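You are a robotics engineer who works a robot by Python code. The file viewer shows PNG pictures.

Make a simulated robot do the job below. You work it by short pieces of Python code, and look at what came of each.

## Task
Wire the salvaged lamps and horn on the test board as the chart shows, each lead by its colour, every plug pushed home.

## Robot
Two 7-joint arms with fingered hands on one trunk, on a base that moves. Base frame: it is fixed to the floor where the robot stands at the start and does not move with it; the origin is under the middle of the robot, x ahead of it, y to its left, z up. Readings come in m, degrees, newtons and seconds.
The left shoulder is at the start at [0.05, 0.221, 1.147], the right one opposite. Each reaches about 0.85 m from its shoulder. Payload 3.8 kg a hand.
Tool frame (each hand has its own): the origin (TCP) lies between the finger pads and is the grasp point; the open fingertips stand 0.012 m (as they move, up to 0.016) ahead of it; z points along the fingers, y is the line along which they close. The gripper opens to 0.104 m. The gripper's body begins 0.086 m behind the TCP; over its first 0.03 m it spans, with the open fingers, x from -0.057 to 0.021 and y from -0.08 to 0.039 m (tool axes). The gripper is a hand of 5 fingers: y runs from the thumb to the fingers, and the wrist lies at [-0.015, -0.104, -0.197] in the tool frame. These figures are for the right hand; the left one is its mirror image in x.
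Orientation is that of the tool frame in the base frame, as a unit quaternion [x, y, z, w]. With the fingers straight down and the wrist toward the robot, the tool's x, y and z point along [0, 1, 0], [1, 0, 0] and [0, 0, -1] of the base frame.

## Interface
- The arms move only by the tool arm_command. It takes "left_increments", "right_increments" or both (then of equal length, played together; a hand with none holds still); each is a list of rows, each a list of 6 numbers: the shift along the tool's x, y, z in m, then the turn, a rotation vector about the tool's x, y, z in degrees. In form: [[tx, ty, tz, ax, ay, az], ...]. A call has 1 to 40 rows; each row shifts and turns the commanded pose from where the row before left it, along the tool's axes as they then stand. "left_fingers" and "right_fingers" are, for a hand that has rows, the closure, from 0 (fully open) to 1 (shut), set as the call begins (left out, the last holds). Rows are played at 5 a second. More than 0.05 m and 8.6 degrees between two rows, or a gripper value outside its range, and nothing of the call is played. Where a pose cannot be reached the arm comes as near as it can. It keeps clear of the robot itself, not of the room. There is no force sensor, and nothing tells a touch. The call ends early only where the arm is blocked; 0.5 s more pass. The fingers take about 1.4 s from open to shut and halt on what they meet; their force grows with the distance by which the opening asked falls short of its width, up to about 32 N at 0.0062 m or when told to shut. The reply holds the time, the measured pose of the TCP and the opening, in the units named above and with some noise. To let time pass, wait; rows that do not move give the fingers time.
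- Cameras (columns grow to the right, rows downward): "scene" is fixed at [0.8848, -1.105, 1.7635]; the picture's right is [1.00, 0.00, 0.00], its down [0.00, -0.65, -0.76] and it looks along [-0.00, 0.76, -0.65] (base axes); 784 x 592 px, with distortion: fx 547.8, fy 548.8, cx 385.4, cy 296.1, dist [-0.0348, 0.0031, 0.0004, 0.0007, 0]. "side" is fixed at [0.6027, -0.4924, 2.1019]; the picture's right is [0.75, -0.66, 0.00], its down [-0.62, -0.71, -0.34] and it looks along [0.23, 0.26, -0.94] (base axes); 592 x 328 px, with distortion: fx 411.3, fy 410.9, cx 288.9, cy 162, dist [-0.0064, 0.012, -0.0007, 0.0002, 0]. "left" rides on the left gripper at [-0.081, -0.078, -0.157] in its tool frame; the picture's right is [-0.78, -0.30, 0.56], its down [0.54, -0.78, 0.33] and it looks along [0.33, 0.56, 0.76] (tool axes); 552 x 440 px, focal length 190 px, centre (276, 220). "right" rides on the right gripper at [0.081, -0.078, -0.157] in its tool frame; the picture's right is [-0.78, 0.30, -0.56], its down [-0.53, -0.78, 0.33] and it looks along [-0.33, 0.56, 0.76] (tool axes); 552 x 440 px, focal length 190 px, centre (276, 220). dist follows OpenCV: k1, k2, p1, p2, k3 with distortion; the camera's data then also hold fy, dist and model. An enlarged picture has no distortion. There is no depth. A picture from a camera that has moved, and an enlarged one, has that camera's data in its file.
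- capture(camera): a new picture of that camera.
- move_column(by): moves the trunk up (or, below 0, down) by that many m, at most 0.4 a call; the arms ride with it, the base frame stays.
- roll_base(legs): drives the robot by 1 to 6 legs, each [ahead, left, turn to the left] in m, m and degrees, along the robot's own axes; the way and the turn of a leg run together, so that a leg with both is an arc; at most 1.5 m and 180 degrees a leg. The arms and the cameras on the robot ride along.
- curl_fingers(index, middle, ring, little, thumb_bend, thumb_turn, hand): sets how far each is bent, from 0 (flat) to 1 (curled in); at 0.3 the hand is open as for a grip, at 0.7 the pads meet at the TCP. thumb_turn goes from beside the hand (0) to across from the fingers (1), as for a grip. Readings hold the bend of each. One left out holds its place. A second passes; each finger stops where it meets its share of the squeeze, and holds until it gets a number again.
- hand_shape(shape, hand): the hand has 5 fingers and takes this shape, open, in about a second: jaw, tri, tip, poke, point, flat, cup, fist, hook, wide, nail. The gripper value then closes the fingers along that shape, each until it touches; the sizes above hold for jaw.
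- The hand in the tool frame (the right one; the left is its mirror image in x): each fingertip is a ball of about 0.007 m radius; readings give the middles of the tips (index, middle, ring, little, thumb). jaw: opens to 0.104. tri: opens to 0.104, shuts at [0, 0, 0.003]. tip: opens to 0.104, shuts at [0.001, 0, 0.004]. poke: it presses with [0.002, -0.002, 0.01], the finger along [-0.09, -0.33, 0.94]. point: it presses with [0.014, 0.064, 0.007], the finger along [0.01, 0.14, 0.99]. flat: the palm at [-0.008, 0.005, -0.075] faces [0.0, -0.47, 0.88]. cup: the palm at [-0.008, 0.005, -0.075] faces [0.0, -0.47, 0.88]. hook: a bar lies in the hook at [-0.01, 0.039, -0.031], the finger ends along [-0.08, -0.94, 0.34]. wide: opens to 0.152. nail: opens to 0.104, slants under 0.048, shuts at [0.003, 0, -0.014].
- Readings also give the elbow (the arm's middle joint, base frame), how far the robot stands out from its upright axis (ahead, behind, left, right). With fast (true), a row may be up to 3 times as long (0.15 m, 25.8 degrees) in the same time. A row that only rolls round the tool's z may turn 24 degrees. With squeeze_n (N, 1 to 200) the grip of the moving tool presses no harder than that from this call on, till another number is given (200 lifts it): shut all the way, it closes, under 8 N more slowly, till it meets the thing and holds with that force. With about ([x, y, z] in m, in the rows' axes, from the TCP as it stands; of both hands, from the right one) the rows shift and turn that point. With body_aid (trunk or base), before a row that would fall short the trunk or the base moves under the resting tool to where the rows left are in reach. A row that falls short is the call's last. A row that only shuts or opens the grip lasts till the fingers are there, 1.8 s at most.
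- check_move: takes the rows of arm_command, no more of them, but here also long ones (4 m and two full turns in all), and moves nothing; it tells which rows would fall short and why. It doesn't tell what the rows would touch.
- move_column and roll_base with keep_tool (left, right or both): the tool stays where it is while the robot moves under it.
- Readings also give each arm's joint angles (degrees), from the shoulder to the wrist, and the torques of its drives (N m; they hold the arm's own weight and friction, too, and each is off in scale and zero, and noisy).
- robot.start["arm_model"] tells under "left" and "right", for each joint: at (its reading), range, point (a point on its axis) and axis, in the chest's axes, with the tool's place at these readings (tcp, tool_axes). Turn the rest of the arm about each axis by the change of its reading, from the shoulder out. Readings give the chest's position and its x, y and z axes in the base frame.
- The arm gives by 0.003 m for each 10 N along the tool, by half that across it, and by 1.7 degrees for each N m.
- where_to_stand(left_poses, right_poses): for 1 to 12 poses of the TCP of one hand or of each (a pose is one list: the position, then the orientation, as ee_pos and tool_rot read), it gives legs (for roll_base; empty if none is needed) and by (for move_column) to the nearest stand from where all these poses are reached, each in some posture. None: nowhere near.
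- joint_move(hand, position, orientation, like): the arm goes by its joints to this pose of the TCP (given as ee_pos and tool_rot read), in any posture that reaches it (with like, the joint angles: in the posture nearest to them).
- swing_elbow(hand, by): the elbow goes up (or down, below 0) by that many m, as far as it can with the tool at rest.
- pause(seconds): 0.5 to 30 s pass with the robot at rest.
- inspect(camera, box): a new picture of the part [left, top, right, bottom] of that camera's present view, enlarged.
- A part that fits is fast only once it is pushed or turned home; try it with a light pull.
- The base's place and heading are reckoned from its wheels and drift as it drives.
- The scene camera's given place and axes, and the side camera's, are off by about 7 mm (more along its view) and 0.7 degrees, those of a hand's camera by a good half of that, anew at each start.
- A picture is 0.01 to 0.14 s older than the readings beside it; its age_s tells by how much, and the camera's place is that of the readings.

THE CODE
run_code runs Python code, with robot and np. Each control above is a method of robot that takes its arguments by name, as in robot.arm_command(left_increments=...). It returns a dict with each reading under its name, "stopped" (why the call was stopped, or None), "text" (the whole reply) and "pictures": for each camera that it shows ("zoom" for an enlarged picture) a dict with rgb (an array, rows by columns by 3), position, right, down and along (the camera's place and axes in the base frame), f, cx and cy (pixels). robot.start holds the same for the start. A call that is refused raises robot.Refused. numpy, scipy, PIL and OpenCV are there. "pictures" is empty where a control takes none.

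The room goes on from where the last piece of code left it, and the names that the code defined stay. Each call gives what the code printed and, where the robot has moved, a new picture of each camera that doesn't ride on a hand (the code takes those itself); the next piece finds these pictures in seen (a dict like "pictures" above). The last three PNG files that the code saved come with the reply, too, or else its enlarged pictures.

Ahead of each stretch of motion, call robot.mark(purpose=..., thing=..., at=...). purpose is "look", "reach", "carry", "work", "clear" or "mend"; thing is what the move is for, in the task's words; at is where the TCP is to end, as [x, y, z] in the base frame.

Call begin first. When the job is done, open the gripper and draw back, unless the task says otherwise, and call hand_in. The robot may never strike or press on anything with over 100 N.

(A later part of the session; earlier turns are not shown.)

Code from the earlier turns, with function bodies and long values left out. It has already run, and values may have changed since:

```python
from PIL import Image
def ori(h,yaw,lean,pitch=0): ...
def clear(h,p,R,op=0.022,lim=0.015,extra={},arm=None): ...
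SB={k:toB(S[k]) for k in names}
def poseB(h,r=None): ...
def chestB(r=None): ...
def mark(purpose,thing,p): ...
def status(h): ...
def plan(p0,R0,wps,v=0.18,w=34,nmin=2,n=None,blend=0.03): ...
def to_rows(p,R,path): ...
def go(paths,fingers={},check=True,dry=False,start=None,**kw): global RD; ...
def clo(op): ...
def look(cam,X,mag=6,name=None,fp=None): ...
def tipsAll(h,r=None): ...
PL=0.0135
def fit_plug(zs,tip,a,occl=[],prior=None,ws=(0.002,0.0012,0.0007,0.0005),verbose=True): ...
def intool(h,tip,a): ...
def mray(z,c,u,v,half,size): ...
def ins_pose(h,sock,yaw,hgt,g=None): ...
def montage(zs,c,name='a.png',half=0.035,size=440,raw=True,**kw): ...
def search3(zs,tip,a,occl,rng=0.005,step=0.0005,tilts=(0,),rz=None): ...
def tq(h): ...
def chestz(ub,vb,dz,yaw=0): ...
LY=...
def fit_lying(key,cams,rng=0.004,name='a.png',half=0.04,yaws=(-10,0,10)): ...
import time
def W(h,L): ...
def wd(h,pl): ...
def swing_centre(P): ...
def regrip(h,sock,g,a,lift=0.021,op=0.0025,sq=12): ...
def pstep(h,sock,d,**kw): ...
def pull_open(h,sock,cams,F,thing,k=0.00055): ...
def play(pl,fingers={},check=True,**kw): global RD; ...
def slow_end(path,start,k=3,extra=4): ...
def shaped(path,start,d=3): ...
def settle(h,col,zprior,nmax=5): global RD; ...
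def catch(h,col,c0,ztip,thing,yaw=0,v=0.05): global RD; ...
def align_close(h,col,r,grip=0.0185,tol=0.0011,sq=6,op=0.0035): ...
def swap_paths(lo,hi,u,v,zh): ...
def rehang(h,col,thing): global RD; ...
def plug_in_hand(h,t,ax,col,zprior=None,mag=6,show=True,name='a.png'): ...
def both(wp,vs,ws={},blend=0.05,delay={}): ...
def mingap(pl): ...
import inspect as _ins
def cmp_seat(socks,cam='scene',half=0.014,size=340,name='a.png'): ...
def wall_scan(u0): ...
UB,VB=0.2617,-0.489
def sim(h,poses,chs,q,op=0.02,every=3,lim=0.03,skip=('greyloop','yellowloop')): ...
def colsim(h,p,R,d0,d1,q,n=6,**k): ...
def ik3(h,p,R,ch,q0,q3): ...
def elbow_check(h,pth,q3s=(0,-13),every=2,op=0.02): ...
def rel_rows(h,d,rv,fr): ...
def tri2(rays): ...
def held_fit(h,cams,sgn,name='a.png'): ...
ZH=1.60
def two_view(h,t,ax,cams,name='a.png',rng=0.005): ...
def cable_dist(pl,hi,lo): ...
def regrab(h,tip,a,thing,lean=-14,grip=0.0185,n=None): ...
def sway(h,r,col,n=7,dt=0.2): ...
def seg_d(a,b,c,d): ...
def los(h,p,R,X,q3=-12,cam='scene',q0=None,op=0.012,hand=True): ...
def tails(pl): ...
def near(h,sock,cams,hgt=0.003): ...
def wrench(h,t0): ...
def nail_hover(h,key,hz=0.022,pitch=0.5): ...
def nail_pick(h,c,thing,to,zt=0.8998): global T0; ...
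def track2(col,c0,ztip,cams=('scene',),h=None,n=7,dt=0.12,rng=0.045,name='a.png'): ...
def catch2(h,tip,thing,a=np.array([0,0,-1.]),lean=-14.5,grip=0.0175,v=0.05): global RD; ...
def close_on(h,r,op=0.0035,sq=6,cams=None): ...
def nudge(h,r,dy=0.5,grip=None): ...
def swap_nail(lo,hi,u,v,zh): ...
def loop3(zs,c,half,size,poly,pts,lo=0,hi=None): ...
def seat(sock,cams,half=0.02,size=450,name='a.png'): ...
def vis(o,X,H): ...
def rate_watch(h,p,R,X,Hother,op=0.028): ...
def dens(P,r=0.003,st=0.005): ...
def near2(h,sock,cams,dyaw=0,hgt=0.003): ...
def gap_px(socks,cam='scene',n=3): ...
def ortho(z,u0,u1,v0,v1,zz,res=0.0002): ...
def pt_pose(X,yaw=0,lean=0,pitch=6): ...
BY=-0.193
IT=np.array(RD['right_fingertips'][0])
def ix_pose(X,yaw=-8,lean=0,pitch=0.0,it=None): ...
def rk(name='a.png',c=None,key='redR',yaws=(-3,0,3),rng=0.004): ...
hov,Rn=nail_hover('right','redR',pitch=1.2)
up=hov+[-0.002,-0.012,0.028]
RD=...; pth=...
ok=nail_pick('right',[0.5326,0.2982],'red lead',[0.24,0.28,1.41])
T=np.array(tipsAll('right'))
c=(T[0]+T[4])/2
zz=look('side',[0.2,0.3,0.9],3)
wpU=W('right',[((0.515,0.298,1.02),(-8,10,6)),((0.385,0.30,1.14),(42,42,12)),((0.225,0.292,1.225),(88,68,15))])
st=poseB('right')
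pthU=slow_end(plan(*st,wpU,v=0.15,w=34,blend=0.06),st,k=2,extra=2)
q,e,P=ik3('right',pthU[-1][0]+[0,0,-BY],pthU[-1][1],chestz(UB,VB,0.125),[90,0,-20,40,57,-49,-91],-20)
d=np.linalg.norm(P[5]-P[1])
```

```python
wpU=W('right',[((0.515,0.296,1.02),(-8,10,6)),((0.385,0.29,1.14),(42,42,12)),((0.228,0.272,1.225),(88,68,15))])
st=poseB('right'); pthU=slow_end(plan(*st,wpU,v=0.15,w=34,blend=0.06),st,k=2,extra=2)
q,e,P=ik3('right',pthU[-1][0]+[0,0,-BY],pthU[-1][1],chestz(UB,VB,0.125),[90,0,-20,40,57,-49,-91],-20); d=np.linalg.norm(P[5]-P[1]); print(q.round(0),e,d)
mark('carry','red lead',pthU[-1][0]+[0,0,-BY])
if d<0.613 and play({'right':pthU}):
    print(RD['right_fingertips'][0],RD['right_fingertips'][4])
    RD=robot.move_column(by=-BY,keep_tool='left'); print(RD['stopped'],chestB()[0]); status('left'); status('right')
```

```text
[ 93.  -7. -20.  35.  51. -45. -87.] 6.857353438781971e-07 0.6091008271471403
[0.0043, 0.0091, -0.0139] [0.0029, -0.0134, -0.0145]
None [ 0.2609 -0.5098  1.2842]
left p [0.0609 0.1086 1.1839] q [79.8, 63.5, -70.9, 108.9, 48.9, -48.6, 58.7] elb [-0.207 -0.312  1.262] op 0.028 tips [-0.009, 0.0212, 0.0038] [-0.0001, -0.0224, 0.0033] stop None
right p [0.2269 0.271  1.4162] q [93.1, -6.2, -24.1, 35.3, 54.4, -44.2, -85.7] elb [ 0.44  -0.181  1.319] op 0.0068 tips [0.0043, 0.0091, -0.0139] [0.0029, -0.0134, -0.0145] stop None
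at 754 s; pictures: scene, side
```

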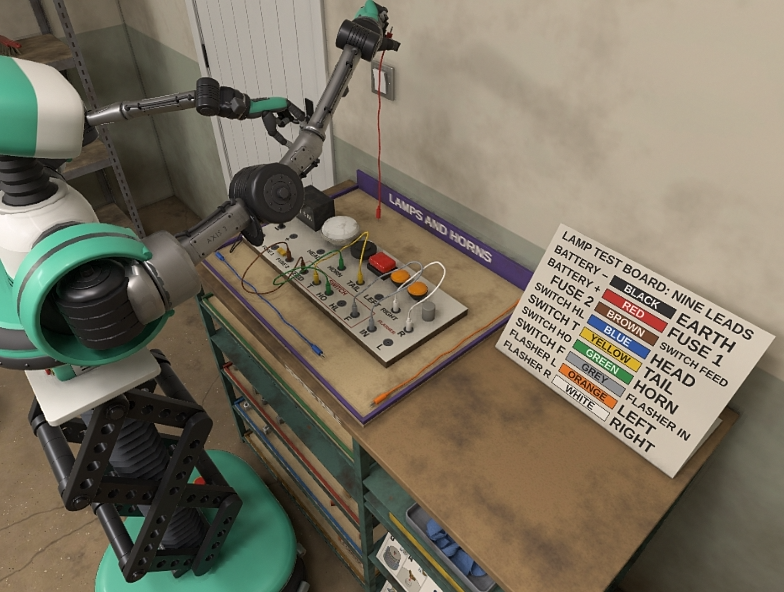

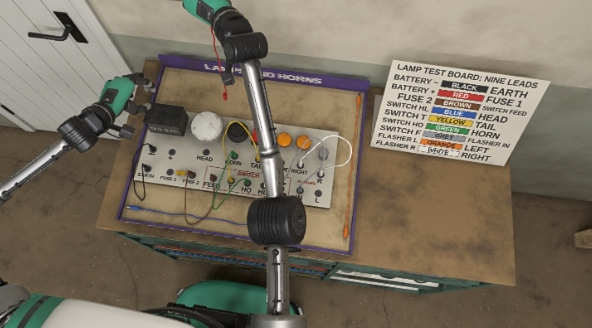

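```python
gL=(np.array([0.007,-0.0006,0.0345]),np.array([0.27,0,0.963])); gR=(np.array([-0.006,-0.001,0.0345]),np.array([-0.24,-0.03,0.97]))
print({k:SB[k].round(3) for k in('BAT+','BAT-','FUSE1','FUSE2','EARTH')})
for h,g in(('right',gR),('left',gL)):
  for s in('BAT+','FUSE1'):
    for yaw in((0,20,40,60) if h=='right' else (-50,-30,-10,10,30)):
        p,R=ins_pose(h,s,yaw,-PL,g); q,e,P=ik3(h,p,R,chestB(),[45,25,-25,90,40,-70,25],-25)
        print(h,s,yaw,q.round(0),round(np.linalg.norm(P[5]-P[1]),2),[c for c in clear(h,p,R,0.012,lim=0.014,arm=P) if c[2]!='board'],los(h,*ins_pose(h,s,yaw,0.003,g),SB[s]+[0,0,0.008],-25))
for u,v in((0.22,0.09),(0.27,0.09),(0.32,0.09),(0.22,0.04)):
    p=np.array([u,v,ZH]); R=ori('right',85,68,15); print(u,v,wd('right',[(p,R)])[1],[los('right',p,R,p+[-0.015,-0.03,-0.44],q3,q0=RD['right_joint angles']) for q3 in(-12,-25,-40)],[los('right',p,R,p+[-0.015,-0.03,-0.44],q3,cam='side',q0=RD['right_joint angles']) for q3 in(-12,-25,-40)])
```

```text
{'BAT+': array([0.059, 0.065, 0.915]), 'BAT-': array([-0.001,  0.065,  0.915]), 'FUSE1': array([ 0.069, -0.   ,  0.915]), 'FUSE2': array([ 0.139, -0.   ,  0.915]), 'EARTH': array([-0.001, -0.   ,  0.915])}
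right BAT+ 0 [ 37. -31. -25.  54. -22. -61.  44.] 0.58 [(9, 'mid', 'bat')] (14, 4)
right BAT+ 20 [ 41. -26. -25.  53.  -1. -58.  19.] 0.58 [(3, 'mid', 'bat'), (6, 'ring', 'bat'), (13, 'lit', 'head')] (10, 4)
right BAT+ 40 [ 50. -23. -25.  42.  23. -57.  -7.] 0.6 [(-3, 'ring', 'bat'), (-2, 'lit', 'bat'), (3, 'mid', 'bat'), (13, 'palm', 'bat')] (8, 4)
right BAT+ 60 [ 69. -26. -25.  11.  49. -54. -39.] 0.62 [(-16, 'lit', 'bat'), (-6, 'ring', 'bat'), (6, 'palm', 'bat'), (7, 'mid', 'bat')] (8, 4)
right FUSE1 0 [ 16. -35. -25.  75. -34. -64.  35.] 0.53 [(12, 'lit', 'plugFUSE2')] (14, 4)
right FUSE1 20 [ 22. -28. -25.  76. -10. -66.  14.] 0.53 [(11, 'thtip', 'fuse')] (10, 4)
right FUSE1 40 [ 30. -23. -25.  70.  12. -68.  -5.] 0.54 [(7, 'thtip', 'fuse')] (8, 4)
right FUSE1 60 [ 41. -20. -25.  57.  31. -71. -26.] 0.57 [(5, 'thtip', 'fuse')] (2, 0)
left BAT+ -50 [ 43.  29. -25.  65.  73. -78. -39.] 0.56 [(-16, 'lit', 'bat'), (-8, 'ring', 'bat'), (2, 'mid', 'bat'), (4, 'palm', 'bat')] (16, 4)
left BAT+ -30 [ 35.  35. -25.  80.  66. -67. -13.] 0.51 [(-5, 'lit', 'bat'), (-2, 'ring', 'bat'), (1, 'mid', 'bat'), (5, 'palm', 'bat')] (19, 4)
left BAT+ -10 [ 28.  37. -25.  91.  50. -62.  15.] 0.48 [(4, 'mid', 'bat'), (9, 'lit', 'plugBAT-'), (9, 'ring', 'bat'), (14, 'lit', 'bat')] (17, 4)
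left BAT+ 10 [ 24.  35. -25.  98.  30. -65.  43.] 0.45 [(6, 'lit', 'plugBAT-'), (9, 'ring', 'plugBAT-'), (12, 'mid', 'bat')] (15, 4)
left BAT+ 30 [ 23.  29. -25. 101.  11. -76.  63.] 0.44 [(1, 'ring', 'plugBAT-'), (7, 'lit', 'plugBAT-')] (12, 4)
left FUSE1 -50 [ 31.  39. -25.  86.  77. -75. -29.] 0.49 [(7, 'idxtip', 'fuse')] (16, 4)
left FUSE1 -30 [ 23.  44. -25.  98.  67. -63.  -4.] 0.45 [(10, 'idxtip', 'fuse')] (18, 4)
left FUSE1 -10 [ 18.  47. -25. 107.  49. -59.  26.] 0.42 [(13, 'lit', 'plugEARTH')] (18, 4)
left FUSE1 10 [ 15.  43. -25. 114.  28. -66.  52.] 0.39 [(7, 'lit', 'plugEARTH')] (15, 4)
left FUSE1 30 [ 13.  34. -25. 116.  10. -79.  70.] 0.38 [(7, 'ring', 'plugEARTH'), (8, 'lit', 'plugEARTH'), (12, 'thtip', 'fuse')] (12, 4)
0.22 0.09 [0.551] [(45, 1), (23, 1), (9, 1)] [(-14, 0), (-7, 0), (-4, 0)]
0.27 0.09 [0.539] [(40, 1), (18, 1), (6, 1)] [(-4, 4), (-4, 4), (-4, 4)]
0.32 0.09 [0.532] [(38, 1), (18, 1), (10, 1)] [(-19, 4), (-19, 4), (-19, 4)]
0.22 0.04 [0.519] [(17, 1), (-12, 1), (-25, 1)] [(-24, 0), (-19, 2), (-19, 2)]
at 754 s; pictures: none, as the robot has not moved
```

```python
stR=poseB('right'); pR=shaped(plan(*stR,W('right',[((0.235,0.235,1.525),(87,68,15)),((0.248,0.17,1.595),(85,68,15)),((0.255,0.125,ZH),(85,68,15))]),v=0.10,w=30,blend=0.06),stR)
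pL=plan(*poseB('left'),W('left',[((0.11,0.095,1.167),(0,-15,0))]),v=0.03,w=12,blend=0.05); pL=[poseB('left')]*2+pL
n=max(len(pL),len(pR)); pl={'left':pL+[pL[-1]]*(n-len(pL)),'right':pR+[pR[-1]]*(n-len(pR))}; print(n); m=mingap(pl); dd=wd('right',pR)[1]; print(dd[::2])
if m>0.05 and max(dd)<0.614:
    mark('carry','red lead',pR[-1][0]); print(play(pl,fingers={'left':clo(0.05)})); status('left'); status('right')
    ph=poseB('right')[0]
    out=track2('red',(ph+[-0.015,-0.03,0])[:2],ph[2]-0.466,cams=('scene','left'),h='left',rng=0.05); c0,S_,dd=swing_centre(out)
```

```text
18
min gap 0.182 dist [0.33, 0.34, 0.35, 0.38, 0.41, 0.43, 0.45, 0.46, 0.46]
[0.609, 0.609, 0.609, 0.611, 0.609, 0.603, 0.589, 0.578, 0.568]
True
left p [0.1105 0.0969 1.1687] q [86.5, 48.6, -71.0, 94.3, 70.1, -69.5, 51.1] elb [-0.157 -0.256  1.27 ] op 0.0486 tips [-0.0089, 0.0318, 0.0039] [-0.0003, -0.0328, 0.0037] stop None
right p [0.2561 0.1266 1.6001] q [112.5, 9.7, -44.6, 58.4, 63.8, -61.2, -52.7] elb [ 0.516 -0.205  1.402] op 0.0068 tips [0.0043, 0.0091, -0.0139] [0.002, -0.0135, -0.0149] stop None
[[ 0.2716  0.0858  1.1594  0.061  -0.0478 -0.997   1.133   0.2   ]
 [ 0.2433  0.1039  1.1593  0.0023  0.0001 -1.      1.1328  1.2   ]
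 [ 0.2242  0.1112  1.1592 -0.054   0.0055 -0.9985  1.1328  0.1   ]
 [ 0.2337  0.1003  1.1665 -0.0498 -0.0072 -0.9987  1.1401  0.7   ]
 [ 0.2579  0.0861  1.1662  0.0258 -0.0504 -0.9984  1.1398  0.6   ]
 [ 0.273   0.0814  1.1626  0.089  -0.0653 -0.9939  1.1362  0.5   ]
 [ 0.2608  0.0935  1.1557  0.0386 -0.0375 -0.9986  1.1292  0.6   ]]
centre [0.2488 0.0957] amp [0.029 0.004] dir -30 rms 0.0014
at 759 s; pictures: scene, side, a.png
```

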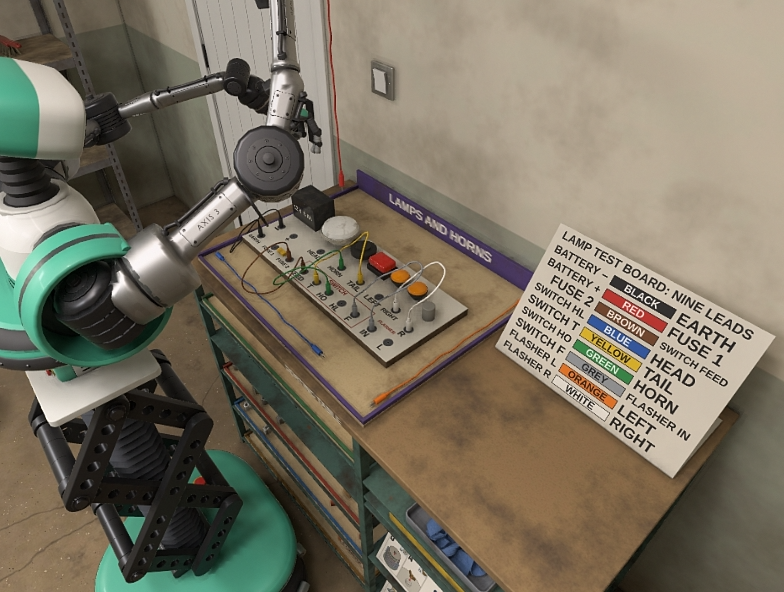

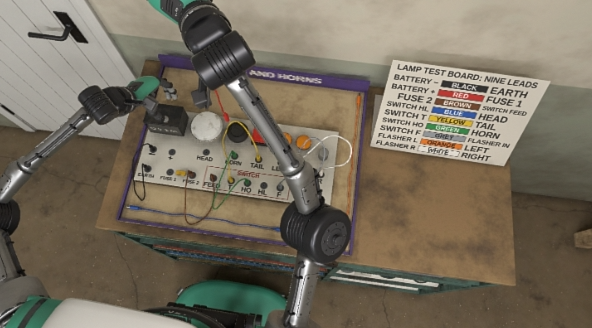

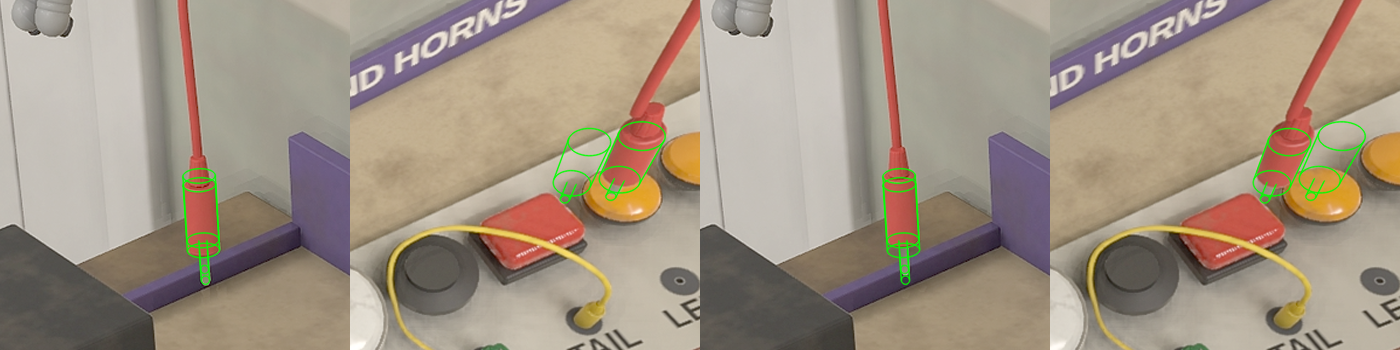

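```python
tipH=np.r_[c0,1.135]
if catch2('left',tipH,'red lead hanging plug',lean=-16):
    p,R=poseB('left')
    for i in range(3):
        r=two_view('left',R.T@(tipH-p),R.T@np.array([0,0,-1.]),['left','scene'],rng=0.007); time.sleep(0.35)
```

```text
left p [0.2478 0.0933 1.1681] q [90.0, 30.1, -75.6, 89.1, 63.3, -72.1, 64.8] elb [-0.077 -0.202  1.278] op 0.0245 tips [-0.0095, 0.0197, 0.0038] [0.0002, -0.021, 0.0034] stop None
fit n [41, 48] inl 0.99
left tip [ 5.1 -1.  33.3] axis [ 0.249 -0.028  0.968] tilt 14.5 at tips xy [-2.6 -0.2] grip from front 17.3 | board tip [0.2519 0.0922 1.1346] axis [ 0.022 -0.029 -0.999]
fit n [37, 40] inl 0.94
left tip [ 8.5  3.  32. ] axis [ 0.272 -0.008  0.962] tilt 15.8 at tips xy [0.5 3.3] grip from front 16.1 | board tip [0.2482 0.0963 1.135 ] axis [-0.001 -0.009 -1.   ]
fit n [38, 39] inl 0.91
left tip [ 8.5  3.  31.9] axis [ 0.271 -0.008  0.962] tilt 15.8 at tips xy [0.5 3.2] grip from front 16.0 | board tip [0.2483 0.0963 1.1351] axis [-0.001 -0.009 -1.   ]
at 769 s; pictures: scene, side, a.png
```

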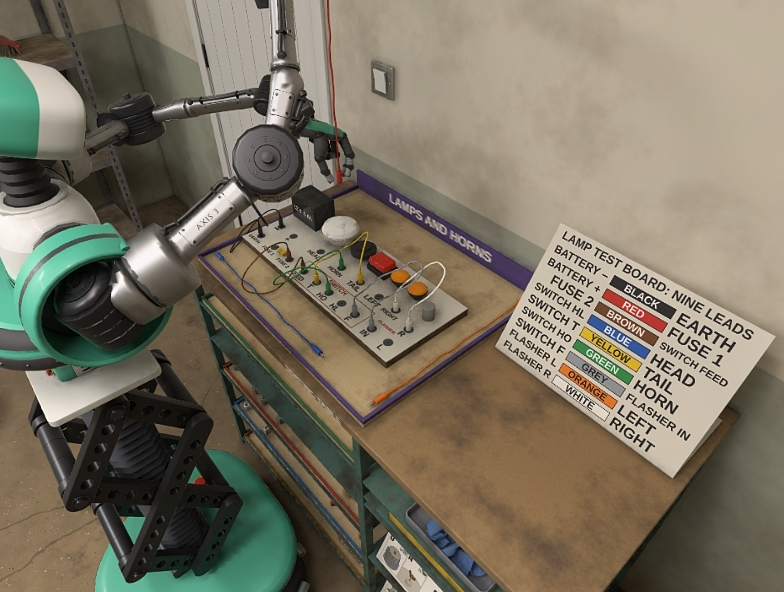

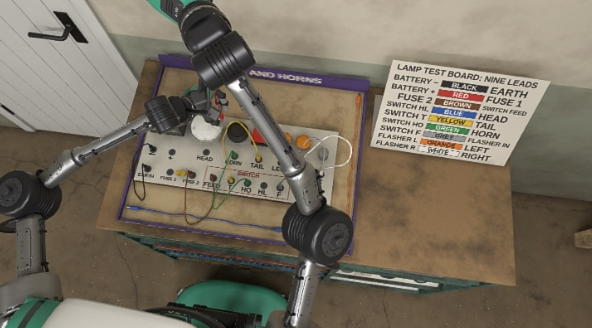

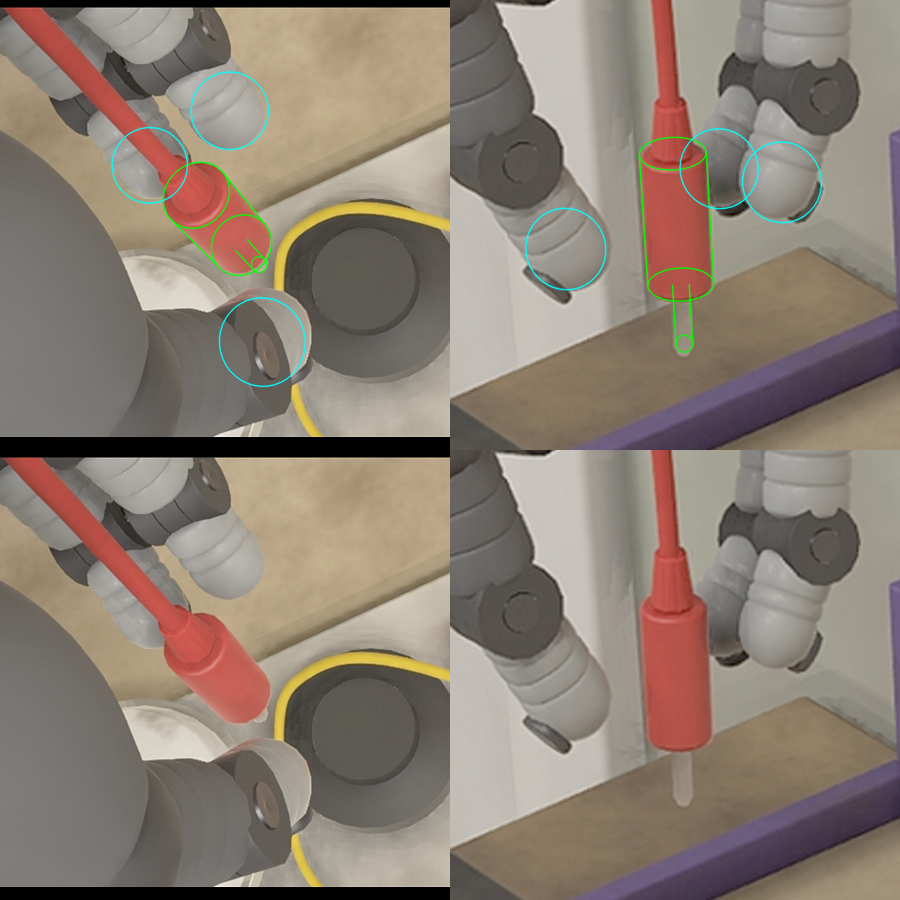

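```python
def sway2(h,r,cams,n=7,dt=0.1):
    p,R=poseB(h); c=r[0]-r[1]*0.026; Z_=[]
    for i in range(n): Z_.append([look(k,c,6) for k in cams]); time.sleep(dt)
    T=tipsAll(h); OC=[np.r_[T[0],.0068],np.r_[T[1],.0068],np.r_[T[4],.008]]; out=[]
    for zs in Z_:
        tip,a,sc=search3(zs,r[0],r[1],OC,0.006,tilts=(0,),rz=0.002); tip,a=fit_plug(zs,tip,a,occl=OC,ws=(0.001,0.0007,0.0005),verbose=False); out.append(np.r_[tip,a,tip-a*0.032])
    out=np.array(out); print(((out[:,6:]-p)@R*1e3).round(1)); m=out.mean(0); m[3:6]/=np.linalg.norm(m[3:6]); return (m[:3],m[3:6])+intool(h,m[:3],m[3:6])
r=sway2('left',r,['left','scene'])
```

```text
[[-0.1  3.3  1.2]
 [-0.1  3.3  1.3]
 [-0.2  3.3  1.2]
 [-0.2  3.2  1.2]
 [-0.2  3.2  1.2]
 [-0.2  3.3  1.2]
 [-0.2  3.2  1.2]]
left tip [ 8.5  2.9 32. ] axis [ 0.27  -0.011  0.963] tilt 15.7 at tips xy [0.5 3.2] grip from front 16.1 | board tip [0.2483 0.0962 1.135 ] axis [ 0.    -0.012 -1.   ]
at 769 s; pictures: 2514_zoom.png, 2516_zoom.png, 2517_zoom.png
```

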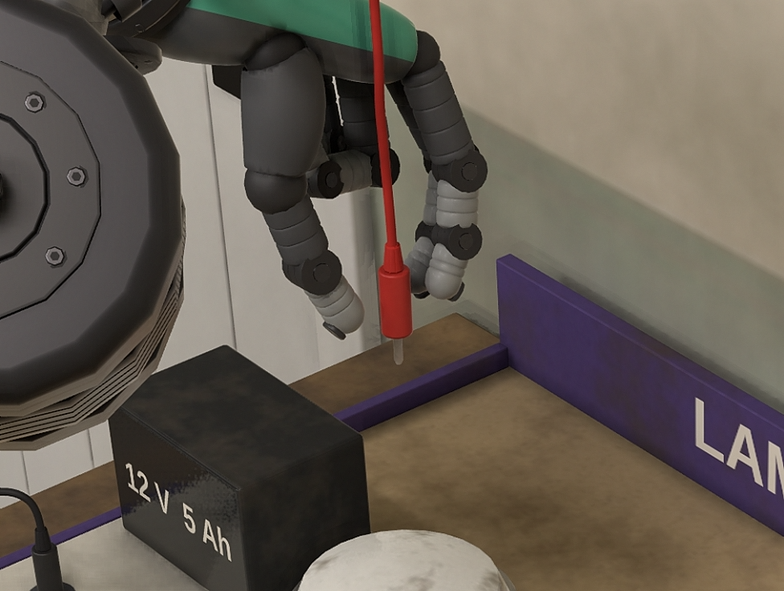

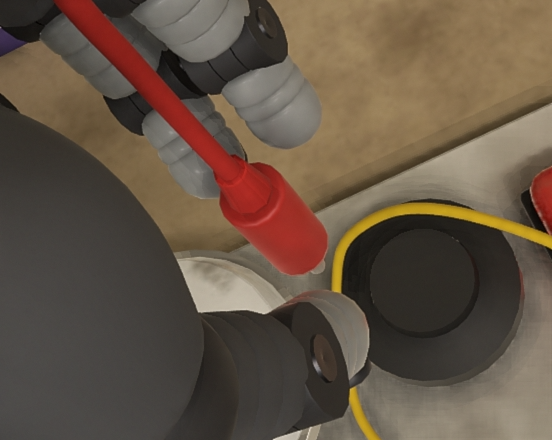

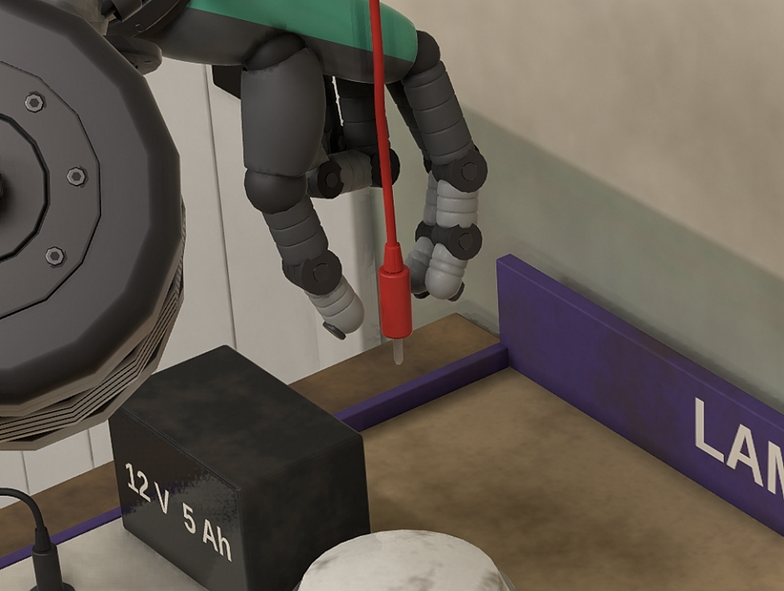

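```python
p,R=poseB('left'); tm=np.array([0.2495,0.0948,1.135]); am=np.array([0.005,-0.015,-1.]); r=(tm,am)+intool('left',tm,am)
t_,ax_=nudge('left',r,grip=0.0185); p,R=poseB('left')
r=sway2('left',(p+R@t_,R@ax_),['left','scene'],n=7,dt=0.1)
Image.fromarray(np.zeros((8,8,3),np.uint8)).save('a.png')
```

```text
left tip [ 7.3  1.5 32.3] axis [ 0.265 -0.014  0.964] tilt 15.4 at tips xy [-0.6  1.9] grip from front 16.4 | board tip [0.2495 0.0948 1.135 ] axis [ 0.005 -0.015 -1.   ]
nudge [0.  0.7 2.1] lean now 15.7
[[-0.6 -1.1  3.2]
 [-0.6 -1.1  3.1]
 [-0.6 -1.1  3.1]
 [-0.6 -1.1  3.1]
 [-0.6 -1.1  3.1]
 [-0.6 -1.1  3.2]
 [-0.6 -1.   3.1]]
left tip [ 7.  -2.7 34.2] axis [ 0.236 -0.049  0.97 ] tilt 14.0 at tips xy [-0.5 -1.1] grip from front 18.1 | board tip [0.2496 0.0929 1.1357] axis [ 0.035 -0.05  -0.998]
at 770 s; pictures: scene, side, a.png
```

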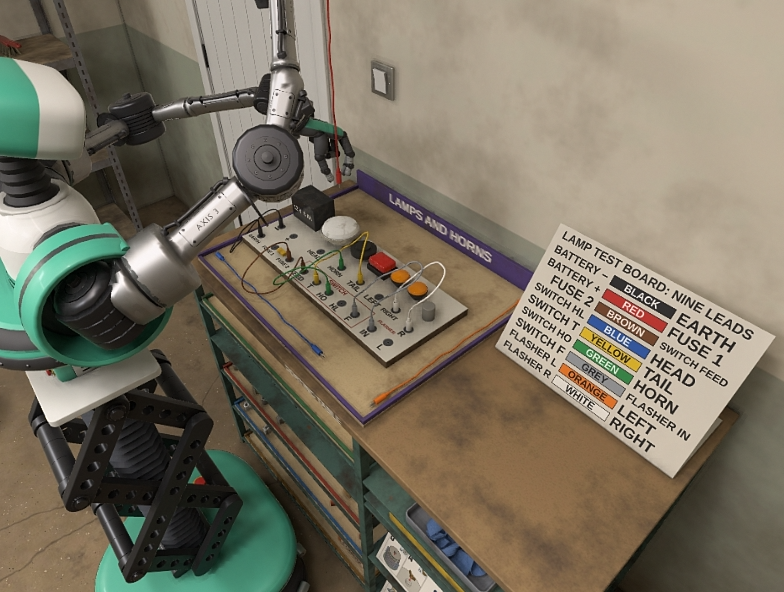

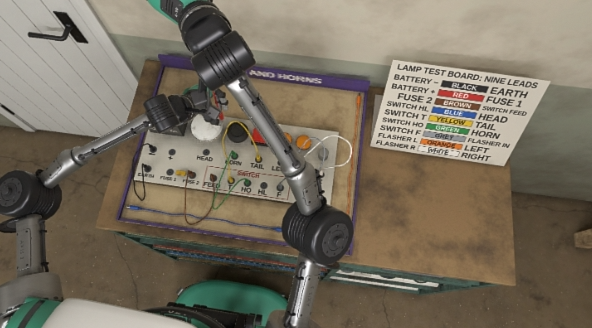

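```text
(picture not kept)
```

```python
r=close_on('left',r)
```

```text
tips [[-0.0088, 0.0107, 0.0037], [0.0095, 0.0096, 0.0048], [-0.0011, -0.0091, 0.0028]]
fit n [19, 32] inl 0.88
left tip [ 3.8 -2.3 34.3] axis [ 0.161 -0.072  0.984] tilt 10.2 at tips xy [-1.2 -0.1] grip from front 17.8 | board tip [0.2526 0.0931 1.1363] axis [ 0.111 -0.074 -0.991]
at 772 s; pictures: scene, side, a.png
```

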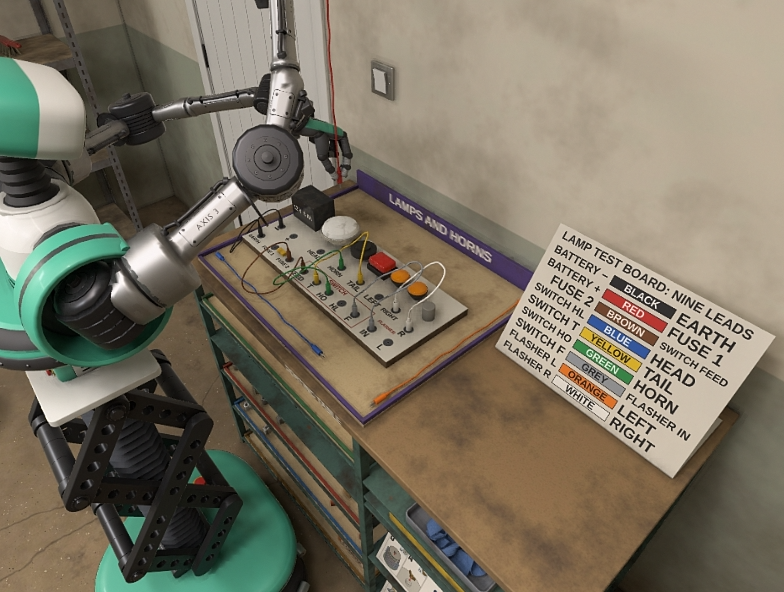

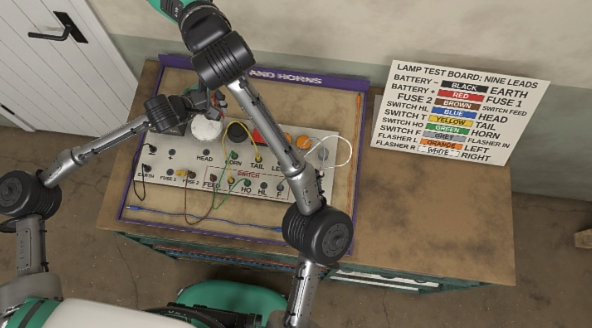

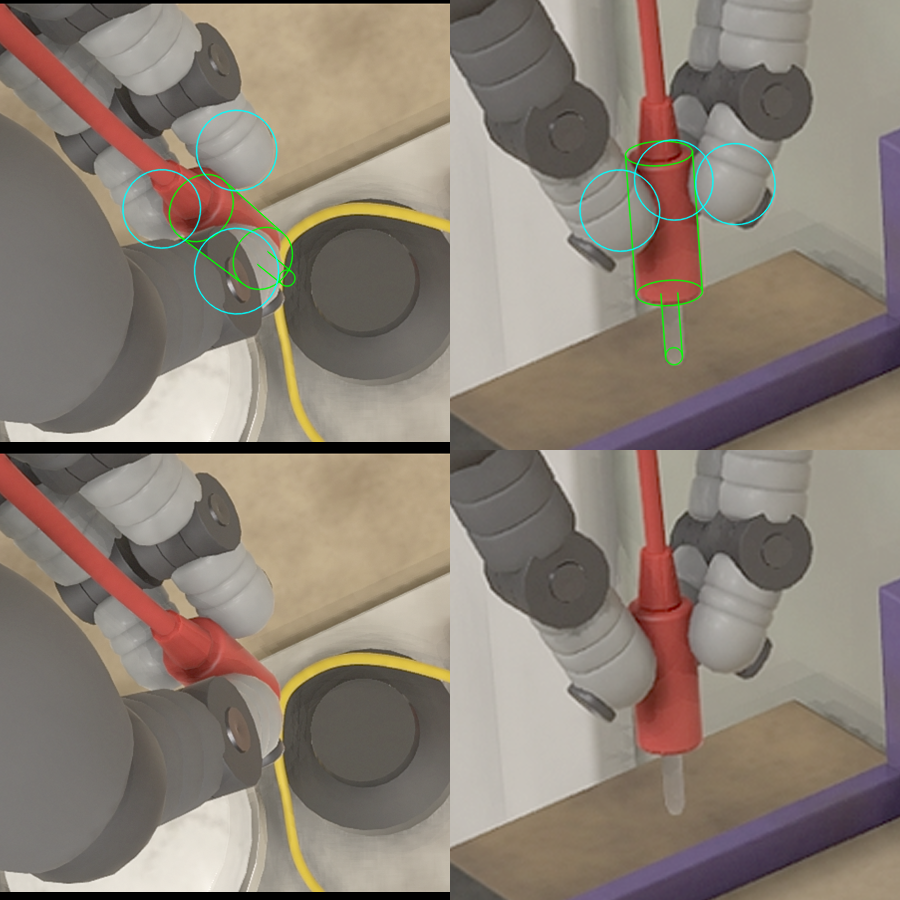

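```python
wp=swap_nail('left','right',0.255,0.06,1.55); pl=go(wp,v=.16,w=34,blend=.06,dry=True); m=mingap(pl); cable_dist(pl,'right','left')
dl=wd('left',pl['left'][::3])[1]; dr=wd('right',pl['right'][::3])[1]; print(dl,dr)
if m>0.06 and max(dl+dr)<0.61:
    mark('carry','red lead: turn it end for end',wp['left'][-1][0])
    if go(wp,v=.16,w=34,blend=.06):
        status('left'); status('right'); print(RD['left_fingertips'])
        mark('clear','red lead plug: let it hang',poseB('right')[0]); RD=robot.hand_shape(shape='tri',hand='right'); RD=robot.pause(seconds=1.0)
        ph=poseB('left')[0]; ch=ph+[-0.003,-0.05,-0.41]
        zB=[look(k,ch,6 if k!='right' else 3) for k in('scene','side','right')]; montage(zB,ch,half=0.07,size=460,raw=False)
```

```text
CHECK 26 every row is in reach
left 
min gap 0.125 dist [0.43, 0.39, 0.37, 0.35, 0.33, 0.32, 0.34, 0.32, 0.32, 0.33, 0.34, 0.36, 0.39]
tail to tail [0.391, 0.379, 0.36, 0.344, 0.335, 0.329, 0.32, 0.307, 0.296, 0.29, 0.29, 0.296, 0.302, 0.3, 0.292, 0.287, 0.287, 0.294, 0.304, 0.308, 0.309, 0.315, 0.331, 0.351, 0.365, 0.37]
[0.486, 0.483, 0.482, 0.48, 0.478, 0.473, 0.475, 0.491, 0.512] [0.567, 0.545, 0.533, 0.538, 0.549, 0.519, 0.477, 0.443, 0.433]
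left p [0.2641 0.1132 1.5508] q [114.9, 26.3, -66.7, 79.9, 67.8, -48.3, -35.0] elb [-0.063 -0.22   1.399] op 0.0029 tips [-0.0093, 0.0112, 0.0044] [-0.0006, -0.0099, 0.0033] stop None
right p [0.2496 0.0602 1.1543] q [45.1, 29.9, -36.2, 103.0, 58.0, -53.5, 63.9] elb [ 0.616 -0.274  1.107] op 0.0057 tips [0.0043, 0.0079, -0.0132] [0.0032, -0.0134, -0.0151] stop None
[[-0.0093, 0.0112, 0.0044], [0.0084, 0.0102, 0.0036], [0.025, -0.007, -0.0568], [0.0372, -0.0077, -0.0631], [-0.0006, -0.0099, 0.0033]]
at 779 s; pictures: scene, side, a.png
```

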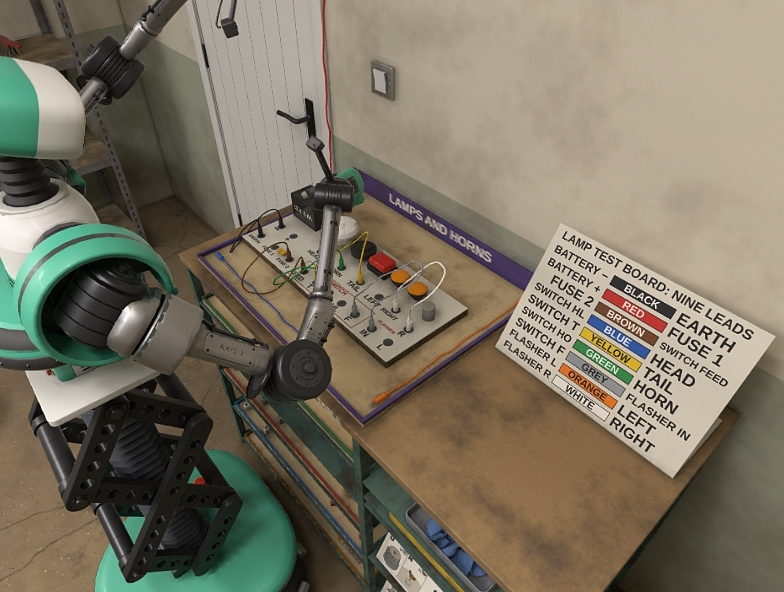

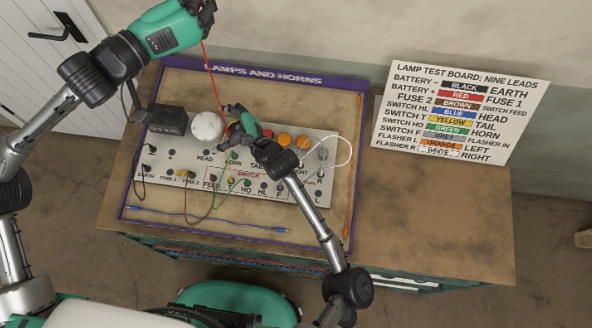

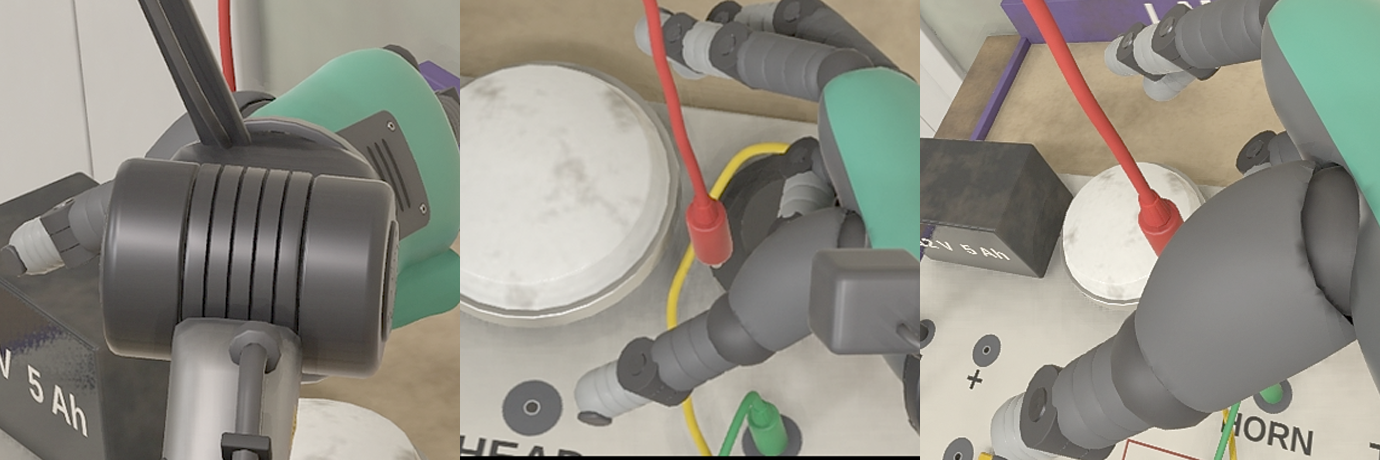

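```python
X,e=tri2([mray(zB[1],ch,700-460,195,0.07,460),mray(zB[2],ch,1149-920,196,0.07,460)]); print(X.round(4),e,'tip z',X[2]-0.0495,'below holder',X[2]-0.0495-ph[2])
zt=X[2]-0.0495; out=[]; RD=robot.pause(seconds=0.5); Z_=[]
for i in range(6): Z_.append(look('side',ch,6)); time.sleep(0.15)
for z in Z_:
    t,a,sc=search3([z],np.r_[X[:2],zt],np.array([0,0,-1.]),[],0.009,step=0.001,tilts=(-4,0,4),rz=0.0001)
    t,a=fit_plug([z],t,a,prior=lambda t,a:np.r_[(t[2]-zt)/0.0003,a[:2]/0.05],ws=(0.001,0.0007),verbose=False); out.append(np.r_[t-a*0.032,a])
out=np.array(out); print(out.round(4)); montage([z],ch,half=0.04,size=400,plugs=[(t,a)])
```

```text
[0.2647 0.0677 1.1557] [np.float64(0.9), np.float64(0.9)] tip z 1.1062217391933211 below holder -0.4444377094460057
[[ 0.2706  0.0701  1.1382 -0.0329 -0.0199 -0.9993]
 [ 0.2704  0.0703  1.1382 -0.0384 -0.0155 -0.9991]
 [ 0.2704  0.0703  1.1382 -0.0365 -0.0094 -0.9993]
 [ 0.2705  0.0703  1.1382 -0.0416 -0.0058 -0.9991]
 [ 0.2705  0.0704  1.1382 -0.0329 -0.0149 -0.9993]
 [ 0.2707  0.0705  1.1382 -0.033  -0.0213 -0.9992]]
at 784 s; pictures: scene, side, a.png
```

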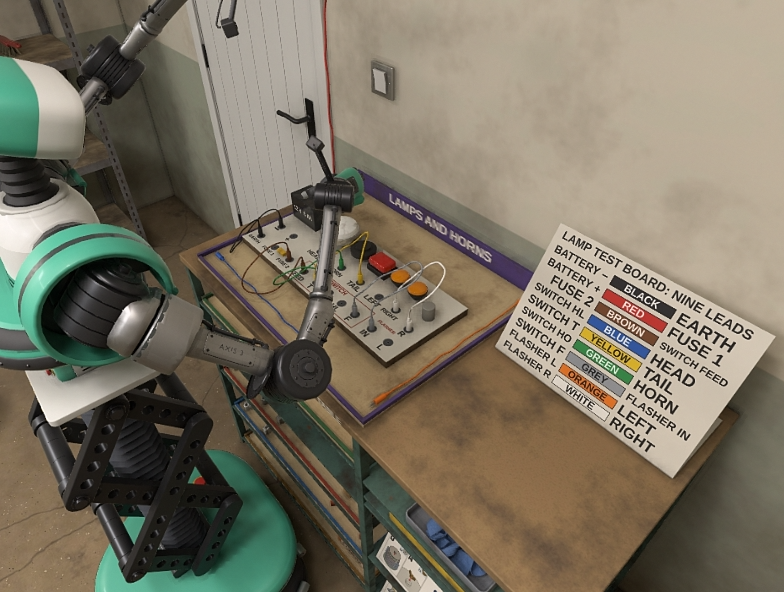

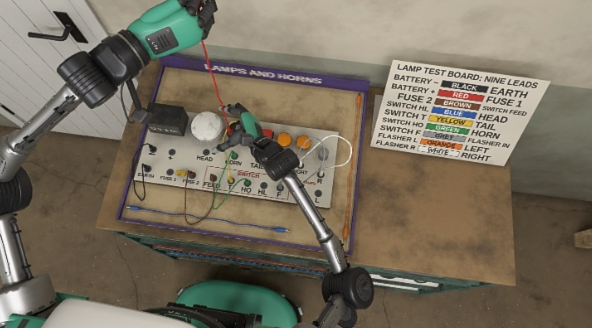

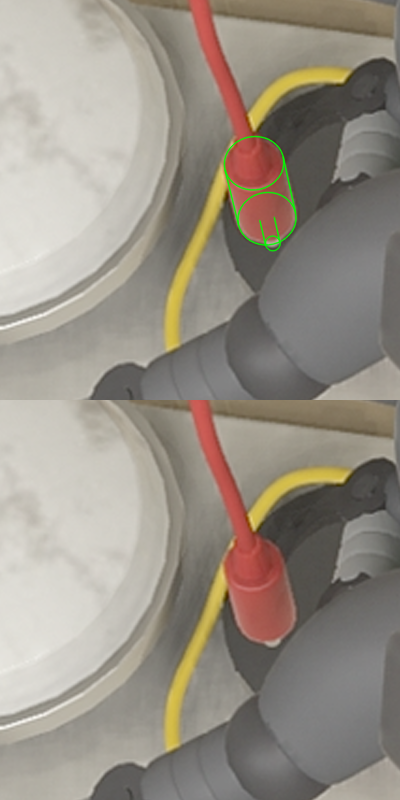

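```python
t1=np.array([0.2675,0.069,1.1075]); a1=np.array([0,0,-1.])
wpg=regrab('right',t1,a1,'red lead hanging plug',lean=-16.5,grip=0.018); print(wpg[-1][0].round(4),los('right',*wpg[-1],t1+[0,0,0.02],-30,q0=RD['right_joint angles'],op=0.026))
print(go({'right':wpg},fingers={'right':clo(0.026)},v=0.03,w=25,squeeze_n=6)); status('right'); RD=robot.pause(seconds=2.0)
p,R=poseB('right')
for i in range(2):
    r=two_view('right',R.T@(t1-p),R.T@a1,['right','scene','side'],rng=0.006); time.sleep(0.35)
```

```text
[0.269  0.0685 1.1422] (10, 4)
True
right p [0.2707 0.0682 1.1413] q [67.5, 23.8, -52.3, 96.2, 44.4, -84.8, 60.1] elb [ 0.576 -0.209  1.186] op 0.0243 tips [0.0087, 0.02, 0.0039] [0.0006, -0.0213, 0.003] stop None
fit n [38, 38, 10] inl 0.86
right tip [-9.3 -0.8 27.6] axis [-0.25   0.005  0.968] tilt 14.5 at tips xy [-3.1 -0.9] grip from front 11.4 | board tip [0.2717 0.0677 1.1118] axis [-0.039  0.007 -0.999]
fit n [39, 35, 7] inl 0.92
right tip [-9.1 -0.6 28.1] axis [-0.243 -0.001  0.97 ] tilt 14.1 at tips xy [-2.9 -0.6] grip from front 11.9 | board tip [0.2713 0.0679 1.1113] axis [-0.046  0.002 -0.999]
at 790 s; pictures: scene, side, a.png
```

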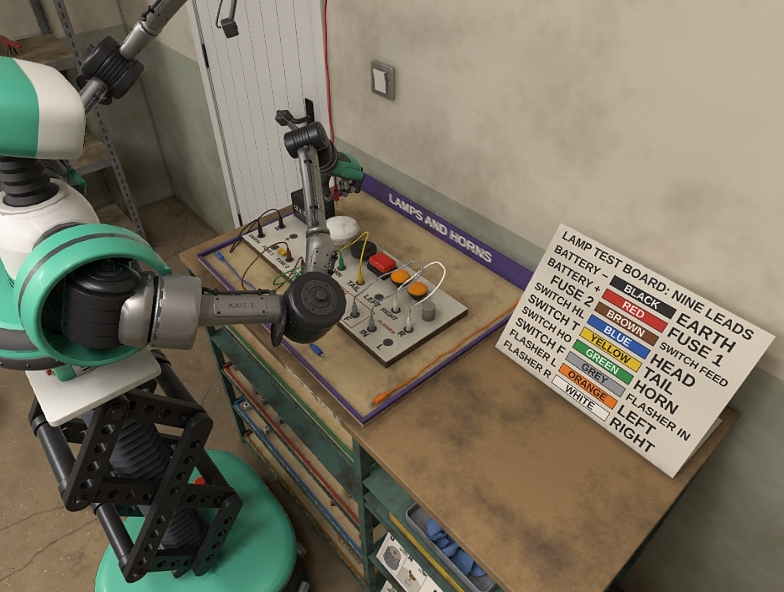

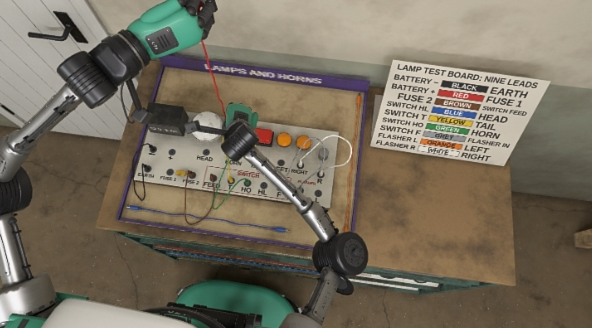

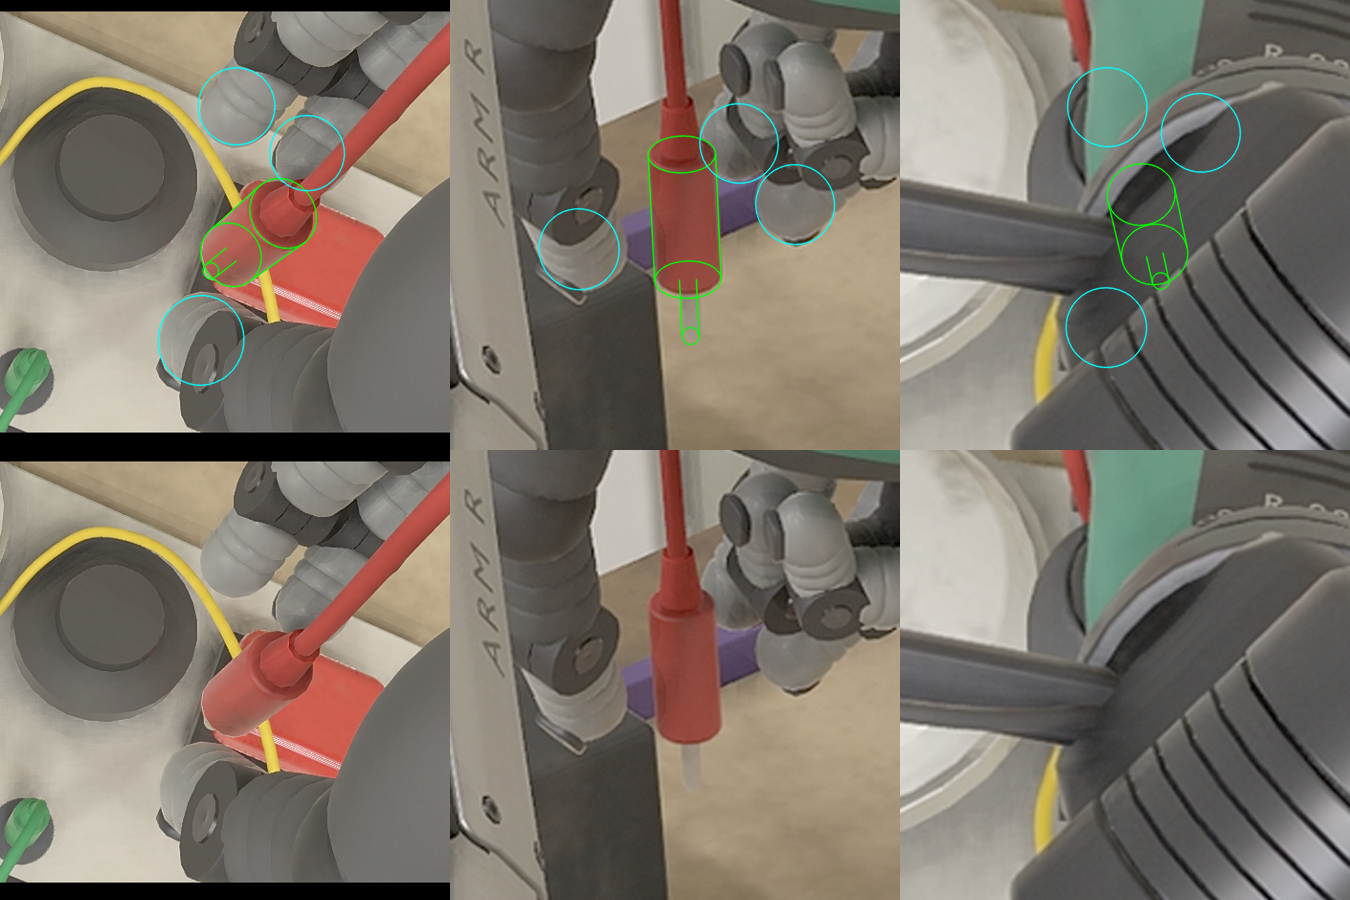

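```python
r=two_view('right',r[2],r[3],['right','scene'],rng=0.004,name='b.png')
exec(_ins.getsource(nudge).replace('-0.003,0.003','-0.008,0.008').replace('def nudge(','def nudge2('))
t_,ax_=nudge2('right',r,grip=0.0183); r=two_view('right',t_,ax_,['right','scene'],rng=0.003,name='a.png')
```

```text
fit n [40, 33] inl 0.91
right tip [-9.3 -0.6 28.6] axis [-0.246 -0.003  0.969] tilt 14.2 at tips xy [-3.  -0.5] grip from front 12.4 | board tip [0.2714 0.0679 1.1108] axis [-0.044 -0.    -0.999]
nudge [ 3.3 -0.5  5.9] lean now -16.7
fit n [39, 40] inl 0.94
right tip [-8.   0.9 35.4] axis [-0.254  0.013  0.967] tilt 14.7 at tips xy [0.4 0.5] grip from front 19.5 | board tip [0.2709 0.0688 1.1114] axis [-0.035  0.015 -0.999]
at 791 s; pictures: scene, side, b.png, a.png
```

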